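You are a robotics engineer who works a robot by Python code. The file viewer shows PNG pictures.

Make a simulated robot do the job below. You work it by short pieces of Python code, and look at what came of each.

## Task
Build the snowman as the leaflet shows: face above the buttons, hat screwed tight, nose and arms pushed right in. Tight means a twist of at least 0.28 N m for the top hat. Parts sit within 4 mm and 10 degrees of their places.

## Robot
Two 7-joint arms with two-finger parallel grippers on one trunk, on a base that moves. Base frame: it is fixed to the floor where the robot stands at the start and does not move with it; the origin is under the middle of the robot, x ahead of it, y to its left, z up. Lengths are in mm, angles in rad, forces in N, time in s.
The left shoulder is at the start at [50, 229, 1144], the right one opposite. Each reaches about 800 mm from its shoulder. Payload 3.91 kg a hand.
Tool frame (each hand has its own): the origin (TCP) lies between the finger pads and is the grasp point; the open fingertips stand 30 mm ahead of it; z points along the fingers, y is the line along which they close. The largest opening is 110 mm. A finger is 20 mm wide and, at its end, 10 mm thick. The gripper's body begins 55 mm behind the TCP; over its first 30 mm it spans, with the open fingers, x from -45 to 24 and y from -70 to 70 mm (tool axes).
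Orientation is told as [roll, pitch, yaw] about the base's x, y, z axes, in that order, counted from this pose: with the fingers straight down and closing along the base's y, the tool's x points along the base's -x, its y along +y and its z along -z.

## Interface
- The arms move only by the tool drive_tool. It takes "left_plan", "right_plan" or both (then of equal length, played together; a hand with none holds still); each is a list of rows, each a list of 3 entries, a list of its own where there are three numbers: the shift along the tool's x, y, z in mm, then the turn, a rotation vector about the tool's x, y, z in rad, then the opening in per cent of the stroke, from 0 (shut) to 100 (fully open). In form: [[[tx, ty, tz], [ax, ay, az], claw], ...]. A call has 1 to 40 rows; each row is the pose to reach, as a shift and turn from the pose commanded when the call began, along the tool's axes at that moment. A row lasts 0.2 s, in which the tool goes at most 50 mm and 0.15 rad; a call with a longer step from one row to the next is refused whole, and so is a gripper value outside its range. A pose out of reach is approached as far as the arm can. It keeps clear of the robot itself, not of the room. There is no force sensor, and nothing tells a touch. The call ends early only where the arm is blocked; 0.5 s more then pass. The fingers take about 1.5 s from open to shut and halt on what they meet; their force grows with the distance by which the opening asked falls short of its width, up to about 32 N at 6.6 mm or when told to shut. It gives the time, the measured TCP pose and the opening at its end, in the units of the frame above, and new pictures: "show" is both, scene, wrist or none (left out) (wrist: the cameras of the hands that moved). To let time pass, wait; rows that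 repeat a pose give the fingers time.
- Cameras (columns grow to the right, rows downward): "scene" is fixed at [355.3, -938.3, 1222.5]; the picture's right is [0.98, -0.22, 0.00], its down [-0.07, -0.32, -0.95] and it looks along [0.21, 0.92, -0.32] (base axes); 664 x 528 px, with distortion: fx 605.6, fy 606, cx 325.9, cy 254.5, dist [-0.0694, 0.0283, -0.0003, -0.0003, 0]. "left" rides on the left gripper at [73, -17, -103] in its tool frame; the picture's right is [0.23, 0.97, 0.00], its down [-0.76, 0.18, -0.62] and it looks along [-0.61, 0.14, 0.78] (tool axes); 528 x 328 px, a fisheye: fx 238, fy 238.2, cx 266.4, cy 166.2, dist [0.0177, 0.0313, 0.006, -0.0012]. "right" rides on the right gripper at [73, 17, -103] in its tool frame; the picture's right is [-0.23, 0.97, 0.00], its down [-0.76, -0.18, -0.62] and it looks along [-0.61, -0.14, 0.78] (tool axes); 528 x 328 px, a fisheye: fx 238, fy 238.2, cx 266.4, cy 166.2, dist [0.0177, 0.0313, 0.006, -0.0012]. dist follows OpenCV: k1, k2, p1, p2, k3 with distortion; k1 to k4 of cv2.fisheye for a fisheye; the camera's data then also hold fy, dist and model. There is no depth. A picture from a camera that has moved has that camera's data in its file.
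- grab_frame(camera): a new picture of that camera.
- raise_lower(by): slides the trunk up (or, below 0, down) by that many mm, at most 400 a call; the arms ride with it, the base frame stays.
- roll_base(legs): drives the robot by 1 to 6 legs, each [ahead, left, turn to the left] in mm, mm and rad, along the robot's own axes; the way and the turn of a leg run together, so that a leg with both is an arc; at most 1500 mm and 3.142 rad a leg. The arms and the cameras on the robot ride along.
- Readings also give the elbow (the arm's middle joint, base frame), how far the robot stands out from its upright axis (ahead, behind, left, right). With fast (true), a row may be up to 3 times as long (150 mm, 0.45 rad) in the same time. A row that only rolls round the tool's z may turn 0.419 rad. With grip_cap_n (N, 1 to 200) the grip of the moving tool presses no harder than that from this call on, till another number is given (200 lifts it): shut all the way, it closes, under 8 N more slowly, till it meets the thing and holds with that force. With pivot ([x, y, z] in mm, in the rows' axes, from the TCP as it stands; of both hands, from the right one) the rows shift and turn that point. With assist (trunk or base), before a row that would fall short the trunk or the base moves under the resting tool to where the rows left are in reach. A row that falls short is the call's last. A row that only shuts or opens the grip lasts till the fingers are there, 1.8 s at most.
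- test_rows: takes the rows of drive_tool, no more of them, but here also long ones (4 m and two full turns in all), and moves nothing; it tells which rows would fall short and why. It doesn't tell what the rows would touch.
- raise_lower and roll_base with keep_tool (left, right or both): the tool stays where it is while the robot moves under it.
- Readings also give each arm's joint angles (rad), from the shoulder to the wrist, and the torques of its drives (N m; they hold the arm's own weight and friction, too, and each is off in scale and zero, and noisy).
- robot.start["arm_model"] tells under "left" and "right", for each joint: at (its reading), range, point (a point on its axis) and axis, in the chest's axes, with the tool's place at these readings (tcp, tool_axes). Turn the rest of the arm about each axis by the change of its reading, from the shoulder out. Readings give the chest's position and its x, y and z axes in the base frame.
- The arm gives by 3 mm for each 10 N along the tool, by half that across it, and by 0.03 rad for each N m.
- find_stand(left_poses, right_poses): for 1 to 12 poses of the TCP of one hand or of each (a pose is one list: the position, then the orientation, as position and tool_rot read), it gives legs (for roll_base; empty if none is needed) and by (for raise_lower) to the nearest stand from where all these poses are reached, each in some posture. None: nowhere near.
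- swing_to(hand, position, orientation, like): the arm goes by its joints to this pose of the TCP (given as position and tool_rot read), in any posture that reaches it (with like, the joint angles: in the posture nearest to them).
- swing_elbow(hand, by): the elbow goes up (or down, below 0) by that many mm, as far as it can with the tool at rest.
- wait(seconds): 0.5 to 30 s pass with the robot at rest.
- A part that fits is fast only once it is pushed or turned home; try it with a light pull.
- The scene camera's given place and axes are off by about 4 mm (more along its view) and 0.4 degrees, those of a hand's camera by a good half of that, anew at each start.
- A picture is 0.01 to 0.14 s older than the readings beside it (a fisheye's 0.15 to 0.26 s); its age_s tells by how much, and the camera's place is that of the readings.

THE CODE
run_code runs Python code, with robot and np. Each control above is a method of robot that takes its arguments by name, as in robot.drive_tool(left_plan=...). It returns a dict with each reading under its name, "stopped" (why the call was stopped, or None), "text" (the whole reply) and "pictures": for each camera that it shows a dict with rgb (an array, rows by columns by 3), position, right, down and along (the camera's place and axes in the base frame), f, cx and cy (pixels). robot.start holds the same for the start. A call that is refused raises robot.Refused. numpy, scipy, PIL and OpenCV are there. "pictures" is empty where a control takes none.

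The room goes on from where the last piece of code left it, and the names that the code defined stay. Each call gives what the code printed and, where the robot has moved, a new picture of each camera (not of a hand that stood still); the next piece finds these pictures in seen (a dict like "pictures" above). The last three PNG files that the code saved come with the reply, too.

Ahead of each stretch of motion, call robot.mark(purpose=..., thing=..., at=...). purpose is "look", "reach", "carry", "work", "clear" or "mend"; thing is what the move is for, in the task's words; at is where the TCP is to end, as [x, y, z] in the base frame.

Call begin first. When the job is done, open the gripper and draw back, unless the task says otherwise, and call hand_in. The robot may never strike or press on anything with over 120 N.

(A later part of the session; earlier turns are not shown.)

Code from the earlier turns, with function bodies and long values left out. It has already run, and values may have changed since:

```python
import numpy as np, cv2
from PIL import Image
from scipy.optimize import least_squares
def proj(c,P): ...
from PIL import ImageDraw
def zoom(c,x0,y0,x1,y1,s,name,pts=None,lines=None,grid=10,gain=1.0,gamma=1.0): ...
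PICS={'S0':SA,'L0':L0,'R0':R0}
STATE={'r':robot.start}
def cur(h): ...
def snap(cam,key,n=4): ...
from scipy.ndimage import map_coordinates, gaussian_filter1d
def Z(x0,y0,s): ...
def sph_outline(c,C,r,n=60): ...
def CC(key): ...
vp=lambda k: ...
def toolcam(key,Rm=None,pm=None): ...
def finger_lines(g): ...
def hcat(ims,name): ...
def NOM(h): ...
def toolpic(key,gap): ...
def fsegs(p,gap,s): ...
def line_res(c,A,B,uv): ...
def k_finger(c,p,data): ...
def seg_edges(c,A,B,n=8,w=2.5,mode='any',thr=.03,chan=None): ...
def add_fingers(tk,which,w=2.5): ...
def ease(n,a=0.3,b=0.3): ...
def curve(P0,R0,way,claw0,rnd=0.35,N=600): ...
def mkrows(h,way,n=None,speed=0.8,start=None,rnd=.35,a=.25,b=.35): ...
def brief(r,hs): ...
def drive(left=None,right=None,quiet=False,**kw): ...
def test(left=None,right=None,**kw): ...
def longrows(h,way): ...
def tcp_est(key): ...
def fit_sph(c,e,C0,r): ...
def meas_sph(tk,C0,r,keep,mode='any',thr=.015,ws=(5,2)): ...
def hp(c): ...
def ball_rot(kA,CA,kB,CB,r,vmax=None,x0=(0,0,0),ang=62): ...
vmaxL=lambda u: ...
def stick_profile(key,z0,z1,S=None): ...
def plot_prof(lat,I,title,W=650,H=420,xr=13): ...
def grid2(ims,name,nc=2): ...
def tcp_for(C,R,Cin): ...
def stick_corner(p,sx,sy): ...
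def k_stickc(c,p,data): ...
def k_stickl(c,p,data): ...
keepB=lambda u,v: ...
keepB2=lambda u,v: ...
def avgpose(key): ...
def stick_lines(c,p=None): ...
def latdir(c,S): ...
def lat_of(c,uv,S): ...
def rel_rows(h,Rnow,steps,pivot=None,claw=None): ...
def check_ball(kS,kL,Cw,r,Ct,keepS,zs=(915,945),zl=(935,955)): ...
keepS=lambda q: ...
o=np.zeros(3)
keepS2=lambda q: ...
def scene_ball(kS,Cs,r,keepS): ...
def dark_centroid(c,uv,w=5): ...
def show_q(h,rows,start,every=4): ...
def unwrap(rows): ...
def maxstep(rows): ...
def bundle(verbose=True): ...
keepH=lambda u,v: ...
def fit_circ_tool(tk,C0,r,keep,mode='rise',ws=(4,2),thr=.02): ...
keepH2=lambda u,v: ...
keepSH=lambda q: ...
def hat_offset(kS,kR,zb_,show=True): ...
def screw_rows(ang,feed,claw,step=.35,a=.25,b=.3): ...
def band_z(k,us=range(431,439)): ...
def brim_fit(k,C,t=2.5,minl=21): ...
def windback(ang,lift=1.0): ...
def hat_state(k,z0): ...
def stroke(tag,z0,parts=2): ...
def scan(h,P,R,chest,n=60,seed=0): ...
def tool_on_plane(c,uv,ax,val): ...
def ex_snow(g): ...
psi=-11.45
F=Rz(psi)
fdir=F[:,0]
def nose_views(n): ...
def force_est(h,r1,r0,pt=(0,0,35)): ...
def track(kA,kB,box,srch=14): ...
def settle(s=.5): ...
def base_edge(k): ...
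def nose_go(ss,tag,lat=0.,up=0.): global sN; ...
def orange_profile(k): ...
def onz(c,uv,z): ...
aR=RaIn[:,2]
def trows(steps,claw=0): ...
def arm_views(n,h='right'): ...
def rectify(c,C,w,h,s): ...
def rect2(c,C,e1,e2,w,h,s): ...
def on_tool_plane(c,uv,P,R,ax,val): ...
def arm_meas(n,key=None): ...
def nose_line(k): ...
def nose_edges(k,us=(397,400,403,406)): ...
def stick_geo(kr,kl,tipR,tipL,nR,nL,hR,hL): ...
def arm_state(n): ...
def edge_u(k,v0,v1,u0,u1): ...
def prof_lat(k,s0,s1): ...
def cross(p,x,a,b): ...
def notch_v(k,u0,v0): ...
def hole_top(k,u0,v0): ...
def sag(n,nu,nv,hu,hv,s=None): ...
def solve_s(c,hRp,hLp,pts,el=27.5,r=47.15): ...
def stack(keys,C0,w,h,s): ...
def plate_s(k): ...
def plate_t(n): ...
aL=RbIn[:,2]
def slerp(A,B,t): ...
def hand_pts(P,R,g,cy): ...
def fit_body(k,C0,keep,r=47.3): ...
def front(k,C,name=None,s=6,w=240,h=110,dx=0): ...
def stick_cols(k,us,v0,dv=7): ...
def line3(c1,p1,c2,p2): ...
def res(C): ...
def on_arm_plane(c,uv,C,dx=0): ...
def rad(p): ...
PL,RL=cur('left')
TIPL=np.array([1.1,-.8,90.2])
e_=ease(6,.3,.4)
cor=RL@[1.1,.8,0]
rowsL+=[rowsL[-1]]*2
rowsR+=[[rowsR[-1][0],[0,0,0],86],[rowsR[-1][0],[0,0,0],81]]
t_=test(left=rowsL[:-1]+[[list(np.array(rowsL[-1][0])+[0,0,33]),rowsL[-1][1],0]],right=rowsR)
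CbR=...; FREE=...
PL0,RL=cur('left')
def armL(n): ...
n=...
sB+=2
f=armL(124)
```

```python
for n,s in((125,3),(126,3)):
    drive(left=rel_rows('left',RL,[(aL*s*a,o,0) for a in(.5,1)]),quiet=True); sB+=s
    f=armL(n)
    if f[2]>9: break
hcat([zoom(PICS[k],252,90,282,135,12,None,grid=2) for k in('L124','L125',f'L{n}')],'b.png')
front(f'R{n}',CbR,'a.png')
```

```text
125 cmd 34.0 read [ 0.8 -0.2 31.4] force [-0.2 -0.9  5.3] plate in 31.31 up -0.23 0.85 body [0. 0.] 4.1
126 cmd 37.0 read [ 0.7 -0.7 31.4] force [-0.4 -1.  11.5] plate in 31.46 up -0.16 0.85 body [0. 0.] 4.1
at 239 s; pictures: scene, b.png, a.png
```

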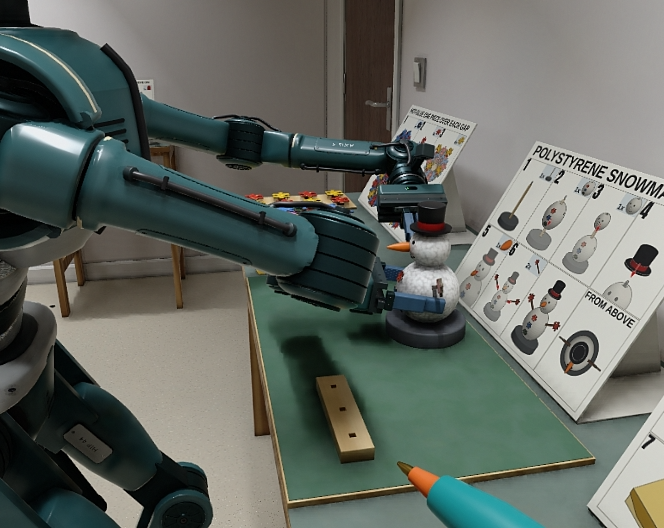

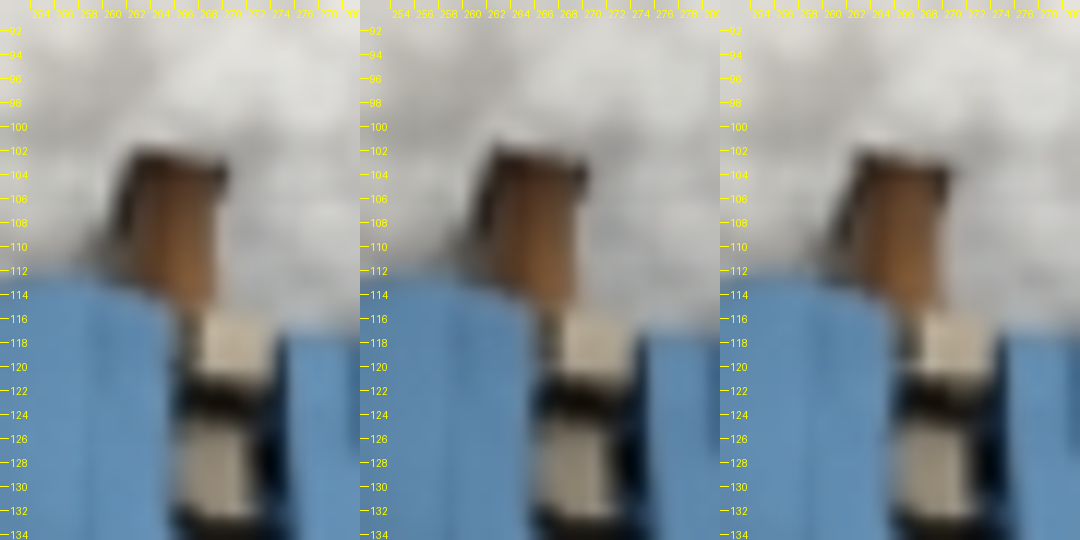

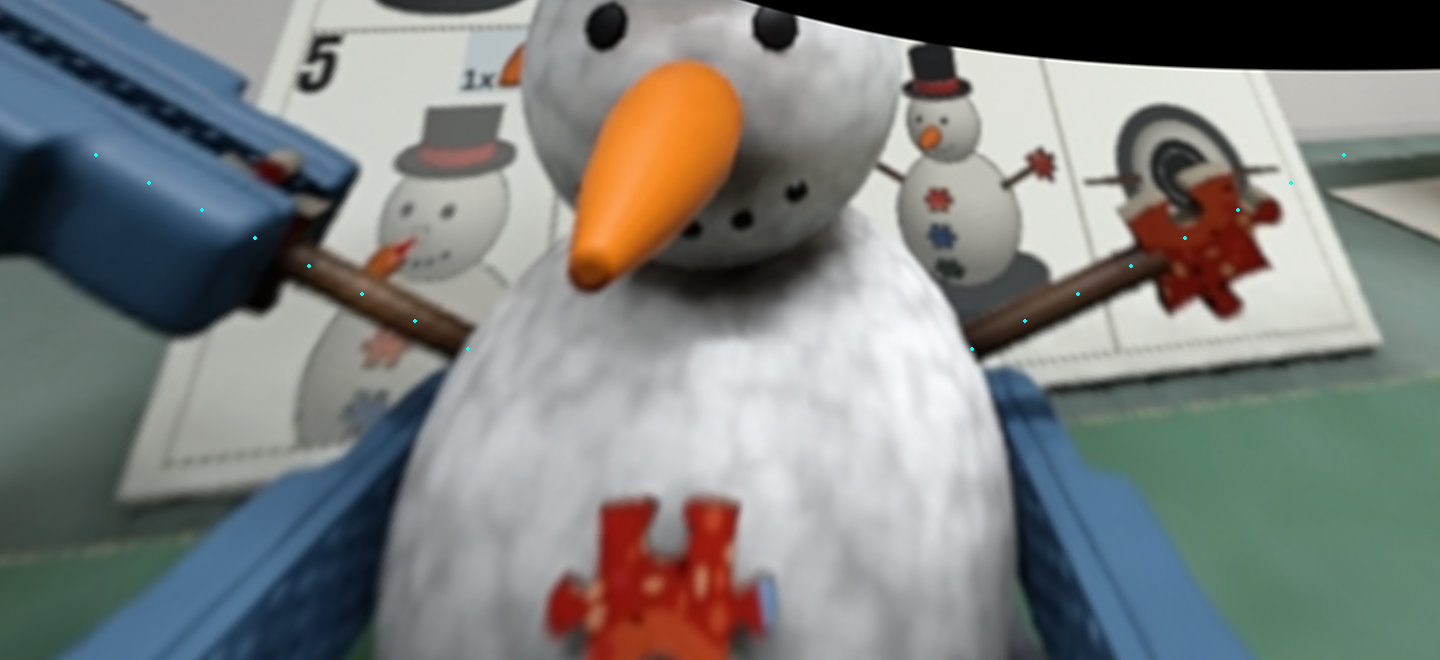

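```python
robot.mark(purpose='clear',thing='arm',at=[float(x) for x in cur('left')[0]])
drive(left=rel_rows('left',RL,[(-aL*2,o,0),(-aL*4,o,0),(-aL*4,o,15)]),quiet=True); sB-=4
settle()
f=armL(127)
def stick_front(k,side=-1,rs=(54,60,66,72,77)):
    im=np.array(front(k,CbR,s=6)).astype(float); out=[]; a=np.radians(27.5)
    for r_ in rs:
        h=np.arange(-6,6.01,.05); P_=np.array([[side*((r_+dr)*np.cos(a)-h*np.sin(a)),(r_+dr)*np.sin(a)+h*np.cos(a)] for dr in(-1,-.5,0,.5,1)])
        p=cv2.remap(im[...,2].astype(np.float32),((P_[:,0]+120)*6-.5).astype(np.float32),((55-(P_[:,1]-25))*6-.5).astype(np.float32),cv2.INTER_LINEAR).mean(0)
        g=np.gradient(gaussian_filter1d(p,4)); lo=np.clip(-g,0,None)*(h<-1); hi=np.clip(g,0,None)*(h>.8); lo=np.clip(lo-.5*lo.max(),0,None); hi=np.clip(hi-.5*hi.max(),0,None)
        out.append(round(float(((lo*h).sum()/lo.sum()+(hi*h).sum()/hi.sum())/2),2))
    return out
from scipy.ndimage import gaussian_filter1d
for n in(123,124,125,126,127): print(n,stick_front(f'R{n}'),stick_front(f'R{n}',1))
front('R127',CbR,'a.png')
hcat([zoom(PICS[k],250,90,286,170,11,None,grid=5) for k in('L126','L127')],'b.png')
```

```text
127 cmd 33.0 read [ 0.3  1.5 32.2] force [-0.  -0.2  0.7] plate in 10.45 up 3.75 0.55 body [0. 0.] 16.3
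123 [0.06, -0.29, -1.58, -0.51, -0.75] [0.33, -0.35, 0.15, -0.1, -0.34]
124 [0.12, 0.04, -1.37, -0.11, -0.35] [0.33, -0.36, 0.12, -0.11, -0.37]
125 [0.23, 0.21, -1.31, 0.06, -0.12] [0.36, -0.32, 0.13, -0.1, -0.37]
126 [0.26, 0.25, -1.29, 0.13, -0.07] [0.34, -0.39, 0.12, -0.1, -0.37]
127 [0.04, -0.23, -1.52, -0.37, 0.46] [0.34, -0.4, 0.12, -0.11, -0.37]
at 240 s; pictures: scene, left, a.png, b.png
```

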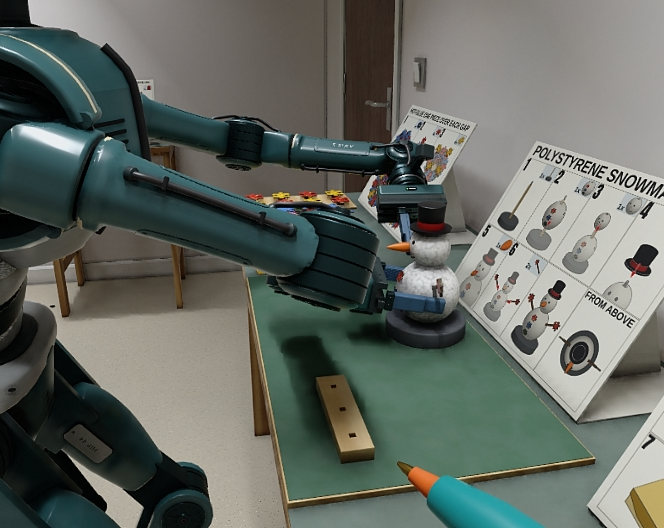

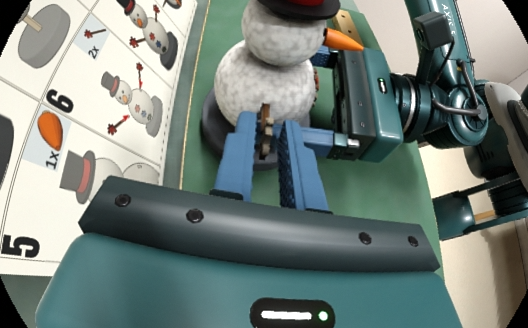

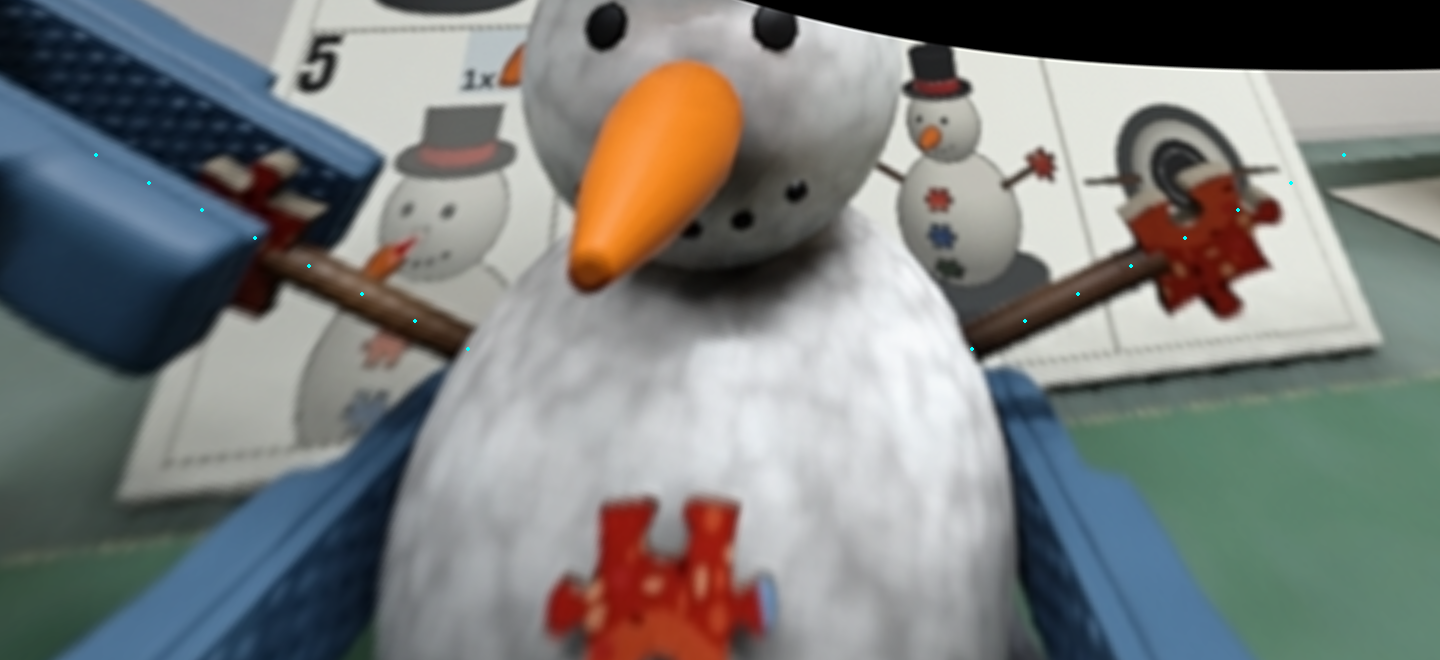

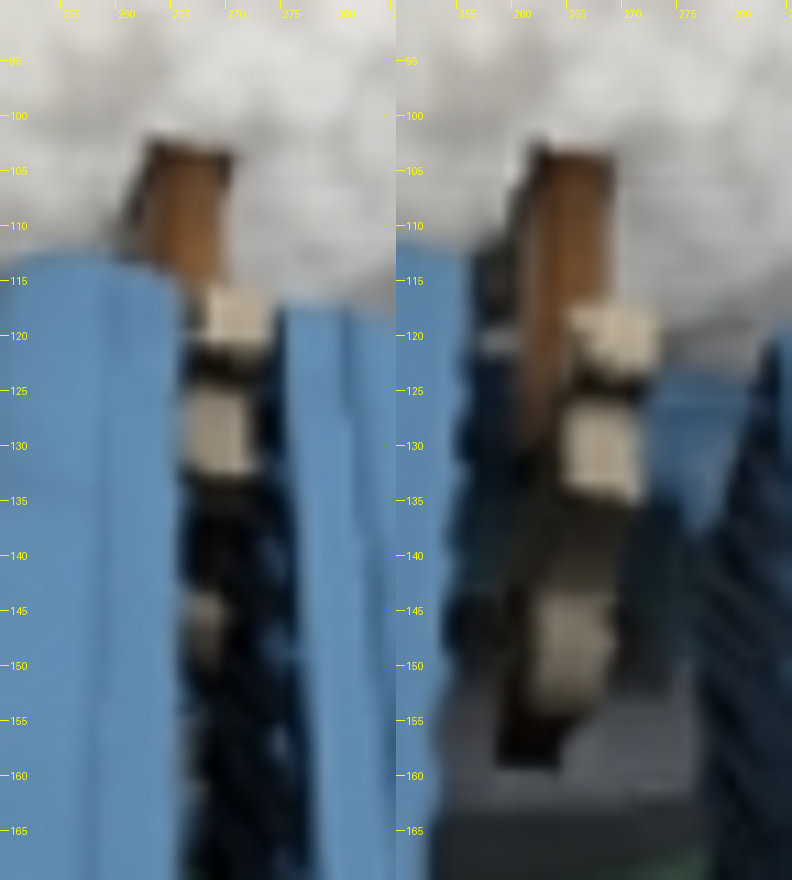

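```python
ct=CC(toolpic('L127',16.3)); print(tool_on_plane(ct,(268.3,130.5),2,13),tool_on_plane(CC(toolpic('L126',4.1)),(269.3,128.7),2,14))
robot.mark(purpose='work',thing='arm',at=[float(x) for x in cur('left')[0]-aL*3])
drive(left=rel_rows('left',RL,[(RL[:,1]*-.4,o,9),(RL[:,1]*-.4,o,4.6),(RL[:,1]*-.4,o,4.6)]),quiet=True)
settle()
def plate_knob(n,ref='R126'):
    A=np.array(front(ref,CbR,s=6)).astype(np.float32); B=np.array(front(f'R{n}',CbR,s=6)).astype(np.float32)
    m=cv2.matchTemplate(B[110:230,210:350],A[146:186,256:302],cv2.TM_CCOEFF_NORMED); j,i=np.unravel_index(m.argmax(),m.shape); dx,dy=(i+210-256)/6,(j+110-146)/6; a=np.radians(27.5)
    return round(dx*np.cos(a)+dy*np.sin(a),2),round(dx*np.sin(a)-dy*np.cos(a),2),round(float(m.max()),2)
f=armL(128); print('knob in, up',plate_knob(127),plate_knob(128))
drive(left=rel_rows('left',RL,[(-aL*s,o,4.6) for s in(.8,1.8,2.8,3.5)]),quiet=True); sB-=3.5
f=armL(129); print('knob in, up',plate_knob(129))
hcat([front(f'R{n}',CbR).crop((130,90,500,400)) for n in(126,128,129)],'a.png')
```

```text
[ 8.782 -1.206 13.   ] [ 9.498 -0.792 14.   ]
128 cmd 33.0 read [ 0.8  1.1 32.8] force [-0.2 -0.   0.4] plate in 32.14 up -0.37 0.75 body [0. 0.] 5.5
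knob in, up (np.float64(-0.35), np.float64(-1.12), 0.86) (np.float64(8.04), np.float64(0.8), 0.91)
129 cmd 29.5 read [ 0.3  0.7 28.7] force [ 0.2 -0.1  0. ] plate in 29.83 up -1.0 0.76 body [0. 0.] 5.5
knob in, up (np.float64(5.66), np.float64(0.32), 0.91)
at 243 s; pictures: scene, left, a.png
```

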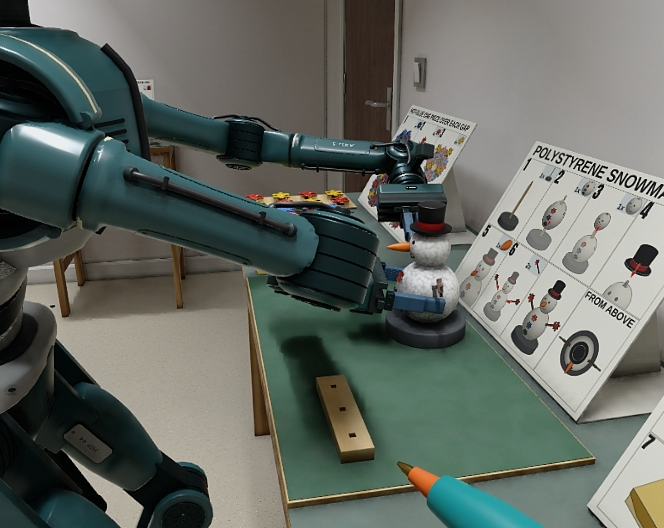

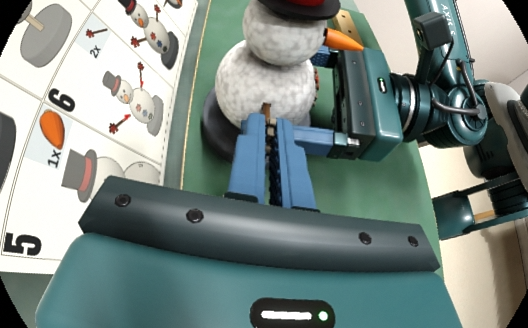

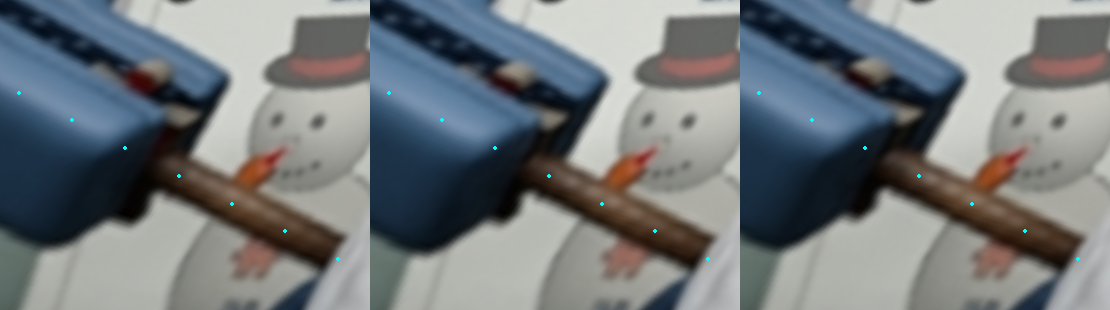

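```python
robot.mark(purpose='work',thing='arm',at=[float(x) for x in cur('left')[0]+aL*3])
up=RL[:,0]*.5
drive(left=rel_rows('left',RL,[(up,o,0)]+[(up+aL*s,o,0) for s in(2,5,8,9.5)]),quiet=True); sB+=9.5
f=armL(130); print('knob in, up',plate_knob(130))
hcat([front(f'R{n}',CbR).crop((130,90,500,400)) for n in(126,129,130)],'a.png')
```

```text
130 cmd 39.0 read [ 0.7  0.6 32.4] force [ 0.4 -1.2 10.8] plate in 32.51 up -0.36 0.79 body [0. 0.] 4.2
knob in, up (np.float64(0.38), np.float64(-0.37), 0.93)
at 244 s; pictures: scene, a.png
```

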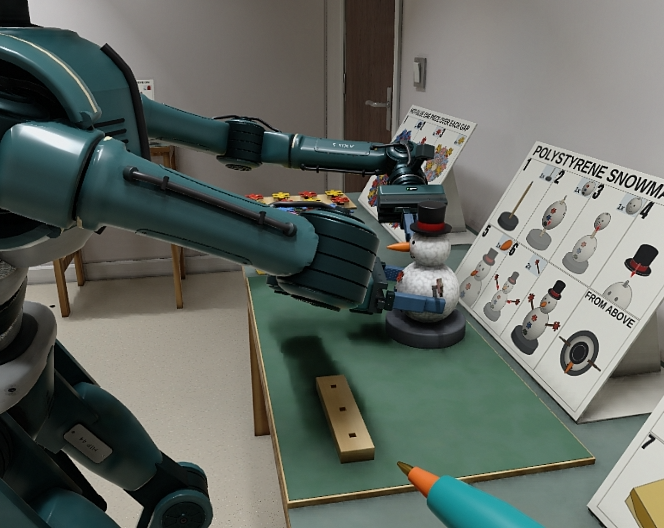

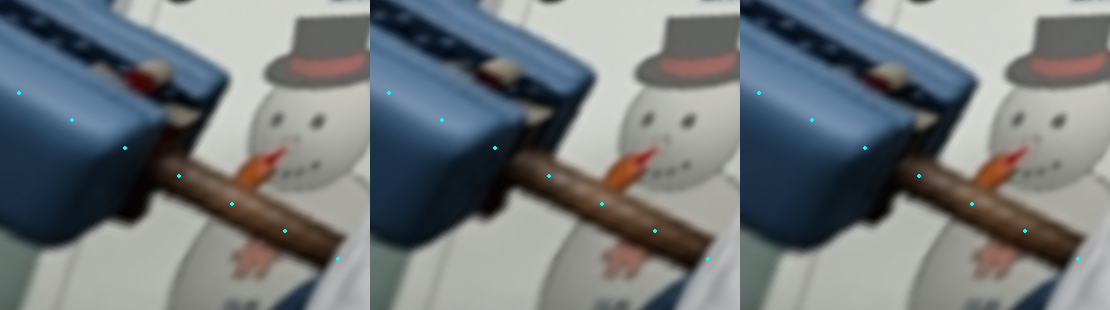

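```python
P,_=cur('left')
robot.mark(purpose='clear',thing='arm',at=[float(x) for x in P-aL*55])
drive(left=rel_rows('left',RL,[(-aL*2,o,0),(-aL*3.5,o,0),(-aL*3.5,o,22)]+[(-aL*s,o,22) for s in(8,20,36,50,58)]),quiet=True)
settle()
f=armL(131); snap('left','L131',n=8); snap('scene','S131',n=10)
front('R131',CbR,'a.png')
hcat([zoom(PICS['L131'],250,75,285,120,16,None,grid=5),zoom(PICS['S131'],425,268,452,308,18,None,grid=5,gamma=.7)],'b.png')
```

```text
131 cmd 39.0 read [  1.7   0.6 -19.8] force [ 0.1 -0.1  0.2] plate in 19.12 up -2.07 0.5 body [0. 0.] 24.5
at 247 s; pictures: scene, left, a.png, b.png
```

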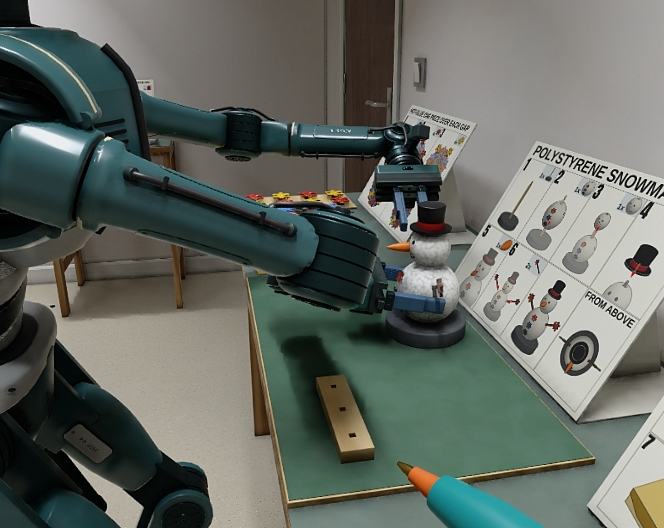

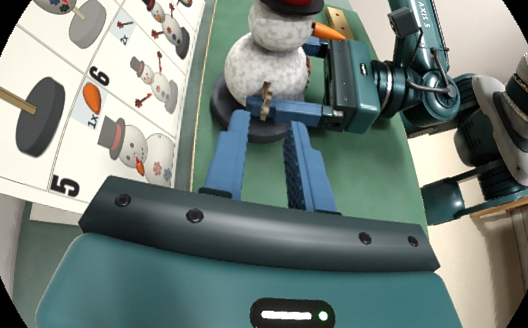

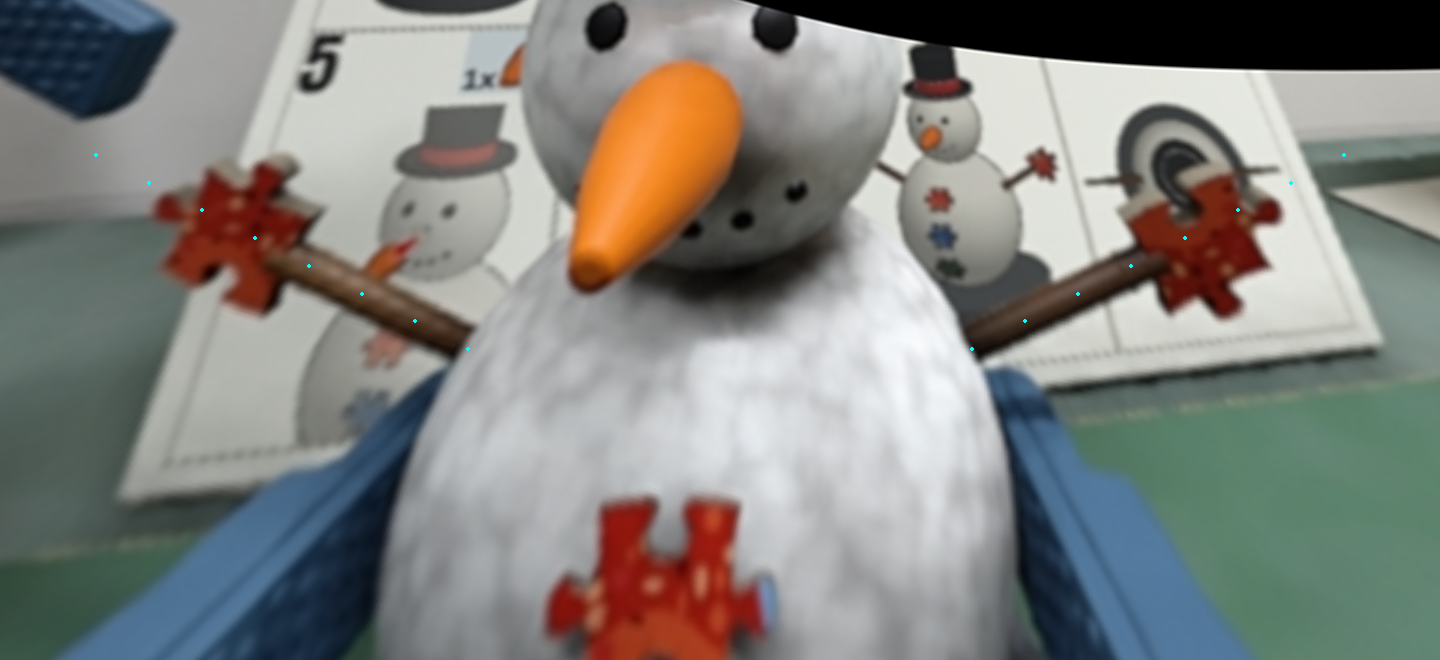

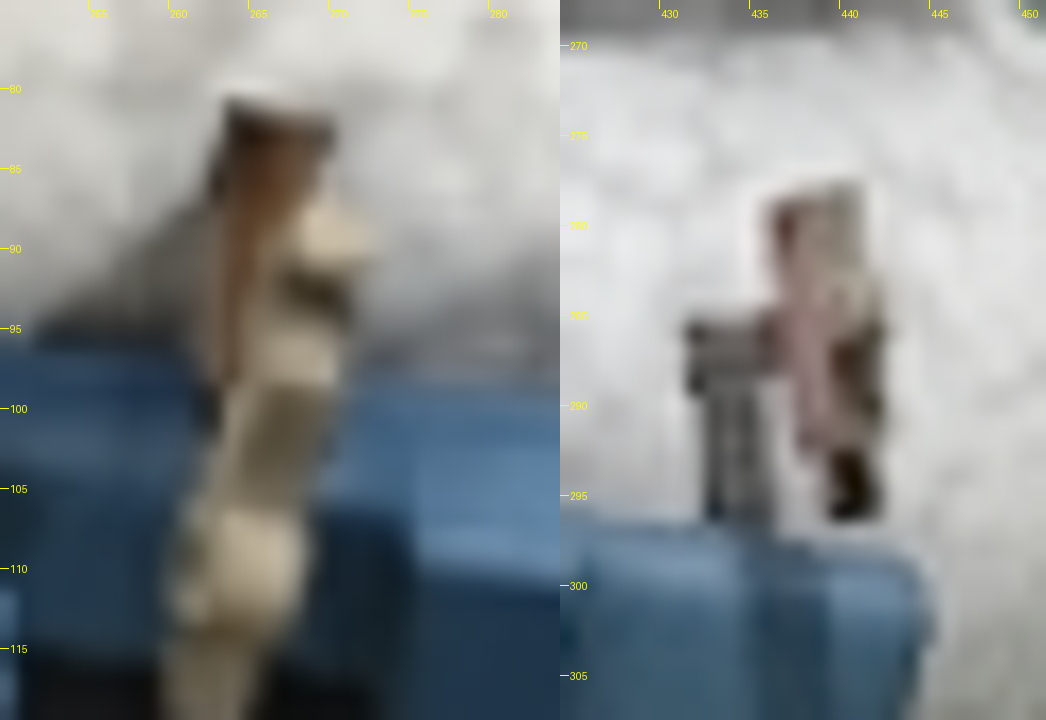

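```python
def plate_outline(sg,hs=9.7):
    t=np.linspace(-2.45,2.45,12); kn=np.c_[hs+2.8+2.6*np.cos(t),2.6*np.sin(t)]; so=np.c_[hs-2.8-2.6*np.cos(t),2.6*np.sin(t)]
    def side(k,kind):
        p=np.vstack([[hs,-hs],[hs,-1.7],kn if kind else so,[hs,1.7],[hs,hs]]); a=k*np.pi/2; return p@np.array([[np.cos(a),np.sin(a)],[-np.sin(a),np.cos(a)]])
    O=np.vstack([side(0,1),side(1,1),side(2,0),side(3,0)]); O[:,1]*=sg; return O
def plate3(C,side,c_,el,daz,roll):
    az=np.radians(psi+90*side+daz); e=np.radians(27.5); u0=np.array([np.cos(np.radians(psi+90*side))*np.cos(e),np.sin(np.radians(psi+90*side))*np.cos(e),np.sin(e)])
    e=np.radians(el); u=np.array([np.cos(az)*np.cos(e),np.sin(az)*np.cos(e),np.sin(e)]); Pc=C+u0*34+u*(c_-34)
    n=np.cross(u,[0,0,1.]); n/=np.linalg.norm(n); n*=np.sign(n@-fdir); p=np.cross(n,u); p*=np.sign(p[2]); r_=np.radians(roll)
    p2=p*np.cos(r_)+n*np.sin(r_); n2=n*np.cos(r_)-p*np.sin(r_); O=plate_outline(side)
    return [Pc+O[:,:1]*u+O[:,1:]*p2+n2*t for t in(2,-2)]
def overlay(k,C,side,pars,box,s,gamma=.8):
    c=CC(k); L=[proj(c,Q) for Q in plate3(C,side,*pars)]; im=zoom(c,*box,s,None,grid=0,gamma=gamma); d=ImageDraw.Draw(im)
    for l,col in zip(L,((0,255,255),(255,255,0))): d.line([((u-box[0]+.5)*s,(v-box[1]+.5)*s) for u,v in l],fill=col)
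    d.text((4,4),str(pars),fill=(0,0,255)); return im
hcat([overlay('R131',CbR,-1,(89.7,26.2,0,r_),(378,28,436,86),8) for r_ in(0,8,16)],'a.png')
hcat([overlay('R131',CbR,1,(89.7,26.2,0,r_),(98,88,156,146),8) for r_ in(0,8,16)],'b.png')
cs=CC('S131'); Cs=np.array([691.,-168.4,875.]); print(proj(cs,Cs-aR*47.15))
hcat([overlay('S131',Cs,-1,(89.7,26.2,0,r_),(428,272,450,302),20) for r_ in(0,8,16)],'c.png')
```

```text
[433.303 287.143]
at 247 s; pictures: a.png, b.png, c.png
```

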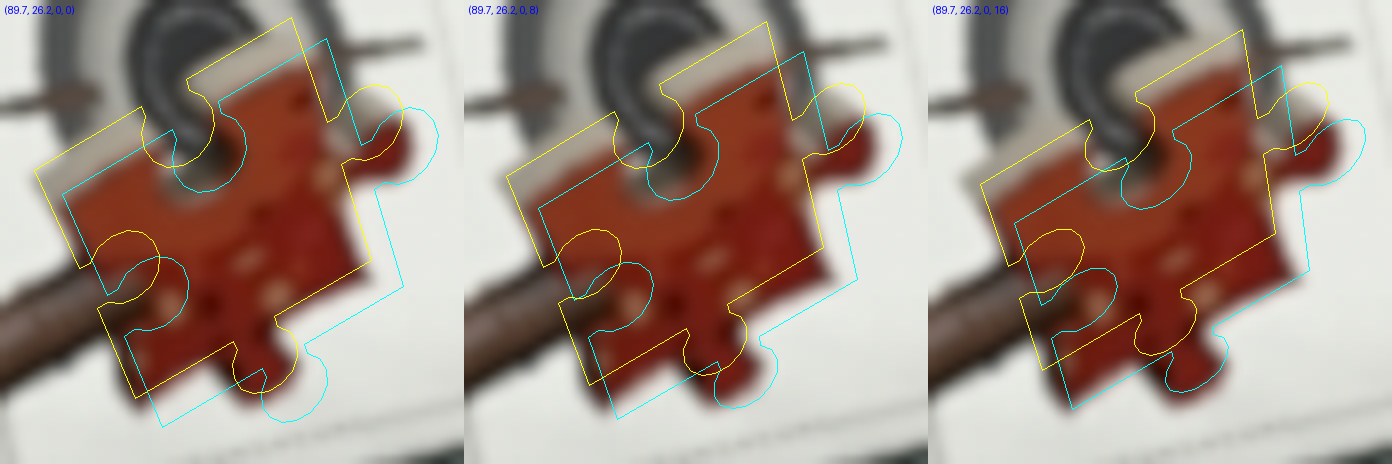

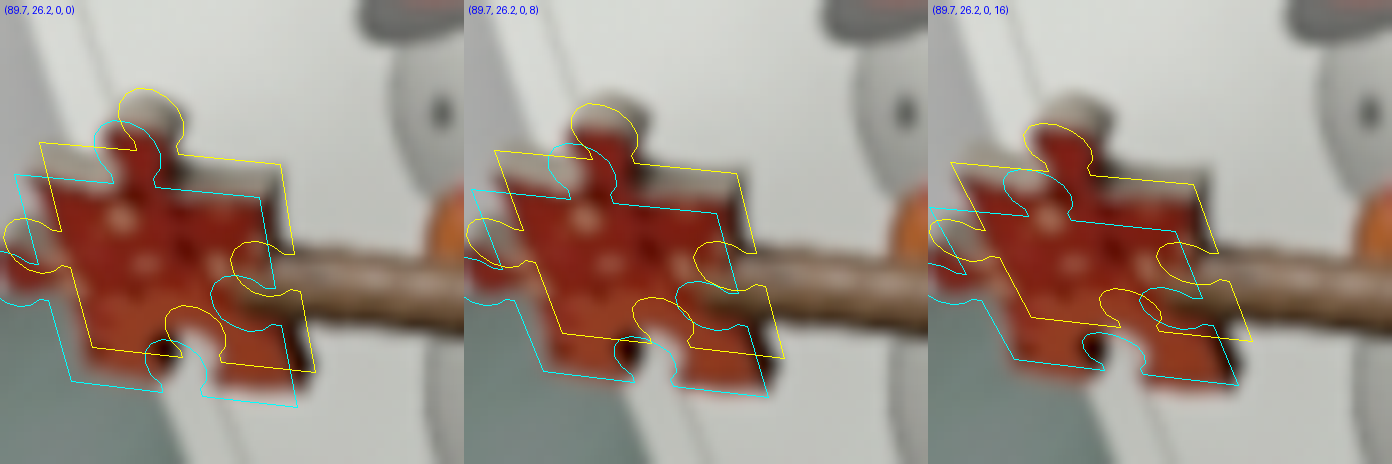

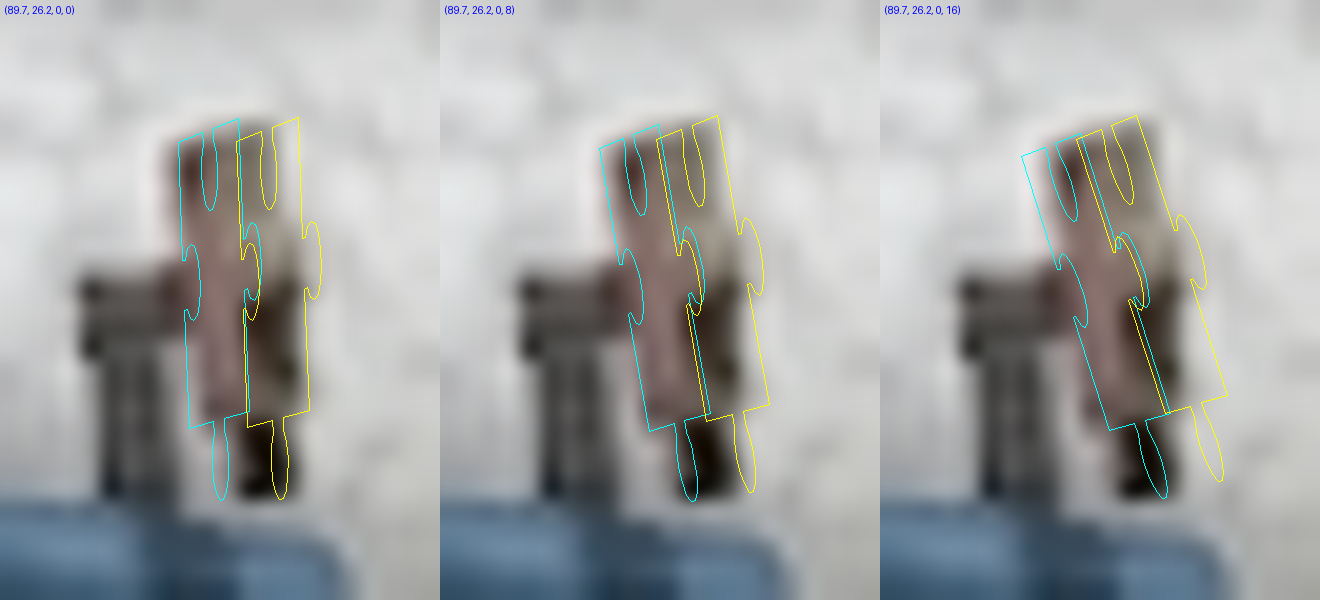

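```python
def plate_pts(C,side,c_,el,daz,roll,Q):
    az=np.radians(psi+90*side+daz); e=np.radians(27.5); u0=np.array([np.cos(np.radians(psi+90*side))*np.cos(e),np.sin(np.radians(psi+90*side))*np.cos(e),np.sin(e)])
    e=np.radians(el); u=np.array([np.cos(az)*np.cos(e),np.sin(az)*np.cos(e),np.sin(e)]); Pc=C+u0*34+u*(c_-34)
    n=np.cross(u,[0,0,1.]); n/=np.linalg.norm(n); n*=np.sign(n@-fdir); p=np.cross(n,u); p*=np.sign(p[2]); r_=np.radians(roll)
    p2=p*np.cos(r_)+n*np.sin(r_); n2=n*np.cos(r_)-p*np.sin(r_); Q=np.array(Q,float)
    return Pc+Q[:,:1]*u+Q[:,1:2]*p2+Q[:,2:]*n2
c=CC('R131'); z2=Z(378,28,8); z1=Z(98,88,8)
o2=[((-1,1,1),z2(66,207)),((1,1,1),z2(310,62)),((1,-1,1),z2(372,280)),((-1,-1,1),z2(137,408)),((-1,1,-1),z2(35,182)),((1,1,-1),z2(288,35))]
o1=[((1,1,1),z1(33,177)),((-1,1,1),z1(262,200)),((-1,-1,1),z1(297,392)),((1,-1,1),z1(88,370)),((1,1,-1),z1(48,145)),((-1,1,-1),z1(281,167))]
def resid(x):
    hs,th=x[:2]; out=[]
    for side,ob,p in((-1,o2,x[2:6]),(1,o1,x[6:10])):
        Q=np.array([q for q,_ in ob])*[hs,hs,th/2]; out+=list(((proj(c,plate_pts(CbR,side,*p,Q))-np.array([uv for _,uv in ob]))/.5).ravel())+[p[2]/1.2]
    return out
s=least_squares(resid,[9,4,89,26,0,0,89,26,0,0]); print(np.round(s.x,2),np.round(np.sqrt(np.diag(np.linalg.inv(s.jac.T@s.jac))),2),np.std(s.fun)); PF=s.x
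# silhouettes, for a check that does not rest on hand-picked corners
def render_mask(c,C,side,p,hs,th,box,s=8):
    O=plate_outline(side,9.7)*hs/9.7; M=np.zeros(((box[3]-box[1])*s,(box[2]-box[0])*s),np.uint8); Mf=M.copy()
    for t in np.linspace(-th/2,th/2,7):
        uv=proj(c,plate_pts(C,side,*p,np.c_[O,np.full(len(O),t)])); q=np.round(((uv-box[:2]+.5)*s-.5)*16).astype(np.int32); cv2.fillPoly(M,[q],255,cv2.LINE_8,4)
    cv2.fillPoly(Mf,[q],255,cv2.LINE_8,4); return M,Mf
def show_fit(k,C,side,p,box,s):
    M,Mf=render_mask(CC(k),C,side,p,PF[0],PF[1],np.array(box),s); im=np.array(zoom(CC(k),*box,s,None,grid=0,gamma=.8))
    for m,col in((M,(255,255,0)),(Mf,(0,255,255))): im[cv2.morphologyEx(m,cv2.MORPH_GRADIENT,np.ones((2,2),np.uint8))>0]=col
    return Image.fromarray(im)
hcat([show_fit('R131',CbR,-1,PF[2:6],(378,28,436,86),10),show_fit('R131',CbR,1,PF[6:10],(92,88,156,146),10)],'a.png')
Cs2=Cs+F[:,0]*-.2
hcat([show_fit('S131',Cs2,-1,np.r_[PF[2:5],r_],(428,272,450,302),15) for r_ in(2,5,8,11)],'b.png')
```

```text
[ 9.22  3.32 88.77 26.46  0.33  7.45 89.2  26.44 -0.37  1.49] [0.09 0.24 0.2  0.47 0.7  1.25 0.36 0.56 0.7  1.38] 0.6881396667526544
at 247 s; pictures: a.png, b.png
```

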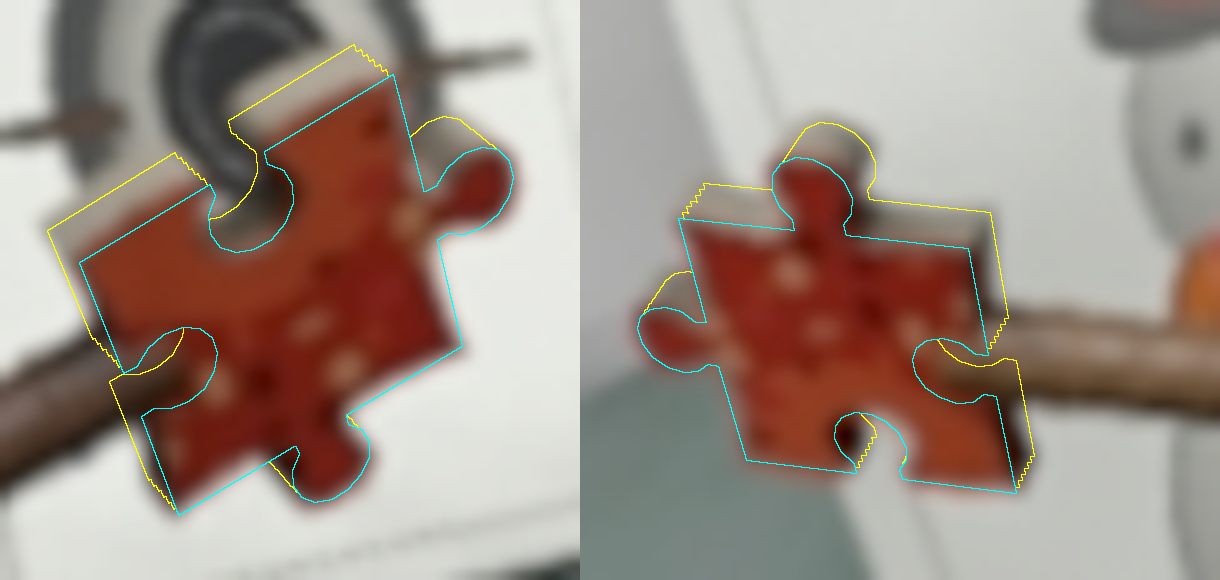

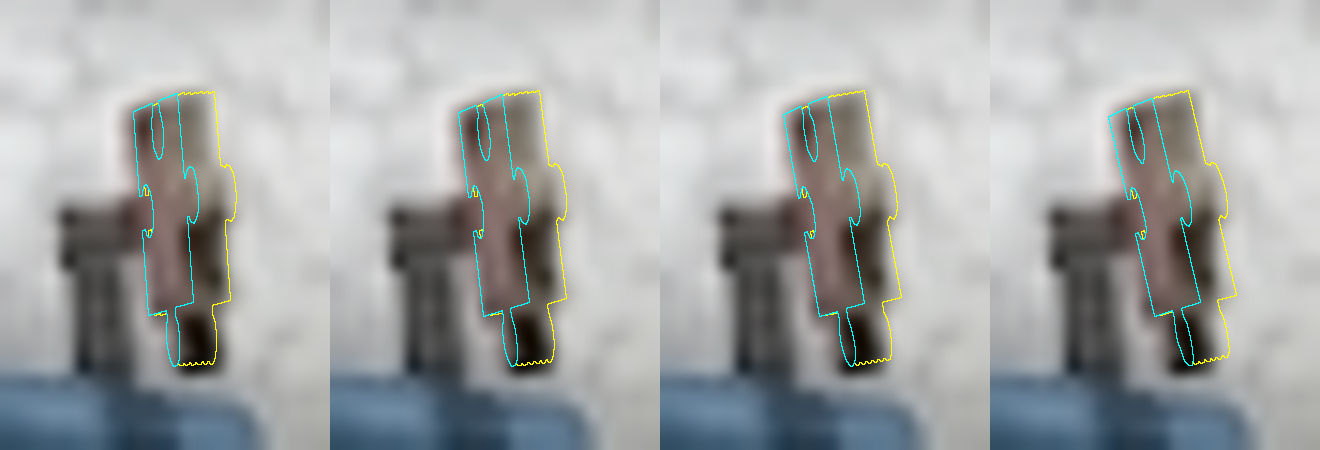

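```python
def show_rolls(k,C,side,p,box,s,rolls,shift=(0,0)):
    ims=[]
    for r_ in rolls:
        c=dict(CC(k)); c['cx']+=shift[0]; c['cy']+=shift[1]
        M,Mf=render_mask(c,C,side,np.r_[p[:3],r_],PF[0],PF[1],np.array(box),s); im=np.array(zoom(c,*box,s,None,grid=0,gamma=.7))
        for m,col in((M,(255,255,0)),(Mf,(0,255,255))): im[cv2.morphologyEx(m,cv2.MORPH_GRADIENT,np.ones((2,2),np.uint8))>0]=col
        ims.append(Image.fromarray(im))
    return ims
from scipy.optimize import minimize
def fit_sil(k,C,side,p,box,fg):
    "best roll by the silhouette: for each roll, the best shift in the picture"
    c=CC(k); s=8; I=cv2.resize(PICS[k]['rgb'][box[1]:box[3],box[0]:box[2]].astype(np.float32),None,fx=s,fy=s,interpolation=cv2.INTER_CUBIC); W=fg(I); out=[]
    for r_ in range(-4,17,2):
        M,Mf=render_mask(c,C,side,np.r_[p[:3],r_],PF[0],PF[1],np.array(box),s); T=cv2.GaussianBlur(M.astype(np.float32)/255,(0,0),5)[24:-24,24:-24]
        m=cv2.matchTemplate(W.astype(np.float32),T,cv2.TM_CCOEFF_NORMED); j,i=np.unravel_index(m.argmax(),m.shape); out.append((r_,round(float(m.max()),4),((i-24)/s,(j-24)/s)))
    return out
C117=solve_s(CC('L117'),(222.9,89.5),(310.3,84.9),[])
o117=fit_sil('L117',C117,-1,np.r_[89.6,PF[3],-.5],(160,86,196,113),lambda I:np.clip((I[...,0]-I[...,1]+25)/30,0,1)); print(o117)
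b=max(o117,key=lambda x:x[1]); hcat(show_rolls('L117',C117,-1,np.r_[89.6,PF[3],-.5],(160,86,196,113),12,(0,6,12),b[2]),'a.png')
oS=fit_sil('S131',Cs2,-1,PF[2:6],(432,273,448,299),lambda I:np.clip((225-I[...,2])/70,0,1)); print(oS)
c=CC('R118'); uv=proj(c,plate_pts(np.array([690.1,-167.6,875]),-1,*PF[2:6],[[0,0,0]]))[0]; bx=(int(uv[0])-16,int(uv[1])-22,int(uv[0])+16,int(uv[1])+22)
hcat(show_rolls('R118',np.array([690.1,-167.6,875]),-1,PF[2:6],bx,13,(0,6,12)),'b.png')
```

```text
C [ 690.24  -170.061  873.08 ] az -100.83160126415233
[(-4, 0.9043, (np.float64(0.0), np.float64(-0.75))), (-2, 0.9221, (np.float64(0.0), np.float64(-0.75))), (0, 0.9304, (np.float64(0.0), np.float64(-0.75))), (2, 0.9284, (np.float64(0.0), np.float64(-0.875))), (4, 0.9138, (np.float64(0.0), np.float64(-0.875))), (6, 0.8891, (np.float64(0.125), np.float64(-1.0))), (8, 0.8579, (np.float64(0.0), np.float64(-1.0))), (10, 0.82, (np.float64(0.125), np.float64(-1.125))), (12, 0.7758, (np.float64(0.125), np.float64(-1.125))), (14, 0.7351, (np.float64(0.0), np.float64(-1.25))), (16, 0.685, (np.float64(-0.125), np.float64(-1.25)))]
[(-4, 0.5886, (np.float64(-0.25), np.float64(-0.25))), (-2, 0.5945, (np.float64(-0.25), np.float64(-0.25))), (0, 0.6061, (np.float64(-0.125), np.float64(-0.25))), (2, 0.6167, (np.float64(-0.125), np.float64(-0.125))), (4, 0.6191, (np.float64(-0.125), np.float64(-0.125))), (6, 0.6186, (np.float64(0.0), np.float64(-0.125))), (8, 0.6067, (np.float64(0.0), np.float64(-0.125))), (10, 0.5926, (np.float64(0.0), np.float64(-0.125))), (12, 0.5724, (np.float64(0.0), np.float64(-0.25))), (14, 0.5386, (np.float64(0.0), np.float64(-0.25))), (16, 0.5008, (np.float64(0.0), np.float64(-0.375)))]
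at 247 s; pictures: a.png, b.png
```

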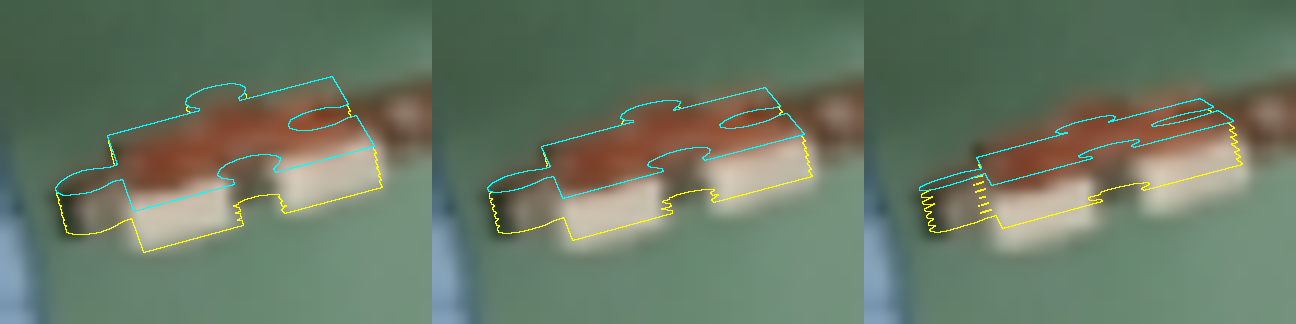

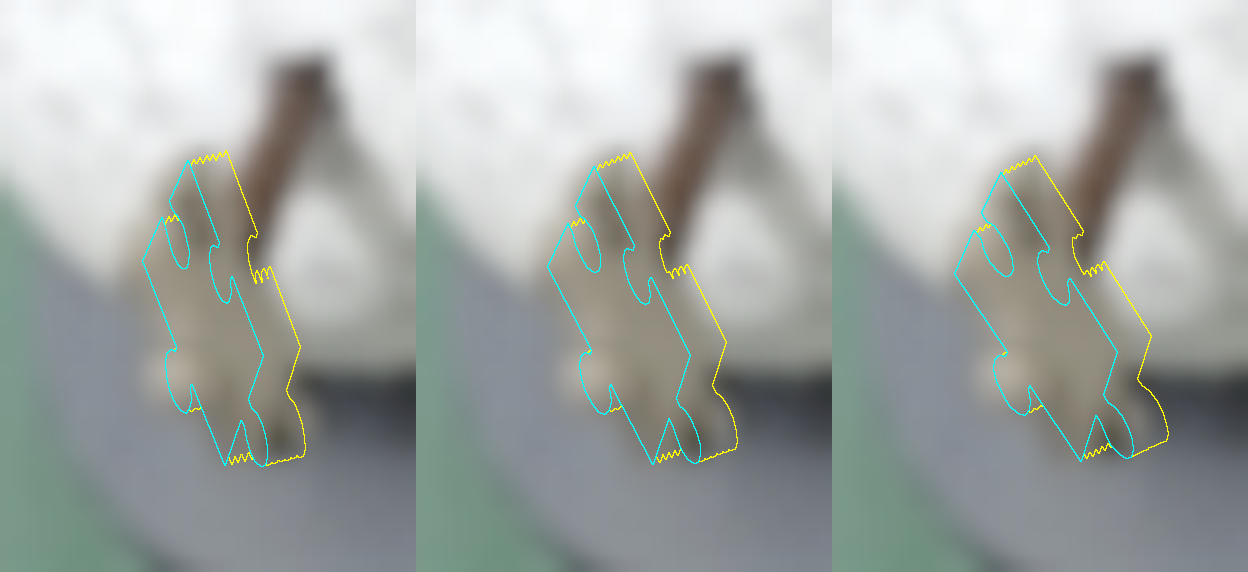

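```python
PL,RL=cur('left'); PR,RR=cur('right')
e_=ease(8,.35,.4)
rowsR=[[[0,0,0],[0,0,0],100],[[0,0,0],[0,0,0],100]]+[[[0,0,-125*a],[0,0,0],100] for a in e_]
rowsL=[[[0,0,0],[0,0,0],35],[[0,0,0],[0,0,0],50]]+rel_rows('left',RL,[((-aL*60+[-25,0,25])*a,o,min(100,50+60*a)) for a in e_])
t_=test(left=rowsL,right=rowsR)
if 'every row is in reach' in t_['text']:
    robot.mark(purpose='clear',thing='snowman',at=[float(x) for x in PR-RR[:,2]*125])
    drive(left=rowsL,right=rowsR)
    settle()
    snap('left','L132',n=8);snap('scene','S132',n=10);snap('right','R132',n=8)
    CbF,rms,e0=fit_body('R132',CbR,lambda du,dv:(du>0 and dv<0 and dv>-28) or (15<abs(du) and dv>8)); print(CbF,rms,len(e0))
    front('R132',CbF,'a.png')
    hcat([zoom(PICS['S132'],378,192,478,355,6,None,grid=0),zoom(PICS['L132'],215,0,325,125,7,None,grid=0)],'b.png')
    print(track('S131','S132',(412,200,452,266)),track('S131','S132',(430,276,446,296),srch=4))
```

```text
every row is in reach
t 250.4 stopped None chest [148.3, -172.5, 1143.7]
left [701.1, 22.3, 1006.4] [-0.006, 1.061, 1.364] gap 110.0 
  q [1.283, 0.703, -1.145, 1.011, -0.824, 1.564, -1.48] tq [16.09, 1.37, 6.04, 1.04, 0.87, -0.09, -0.15] elbow [443.3, 241.8, 1082.0]
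right [553.8, -141.1, 899.5] [-0.006, 1.398, 2.939] gap 109.8 
  q [0.845, 0.052, -1.712, 1.827, -0.569, -2.009, -1.524] tq [9.36, -3.77, 4.23, 3.3, -0.93, -0.07, 0.0] elbow [431.2, -399.5, 937.1]
[ 692.882 -169.334  875.295] 0.3051574409723235 67
(array([-0.125,  0.   ]), 0.96) (array([ 0.   , -0.125]), 0.98)
at 251 s; pictures: scene, right, left, a.png, b.png
```

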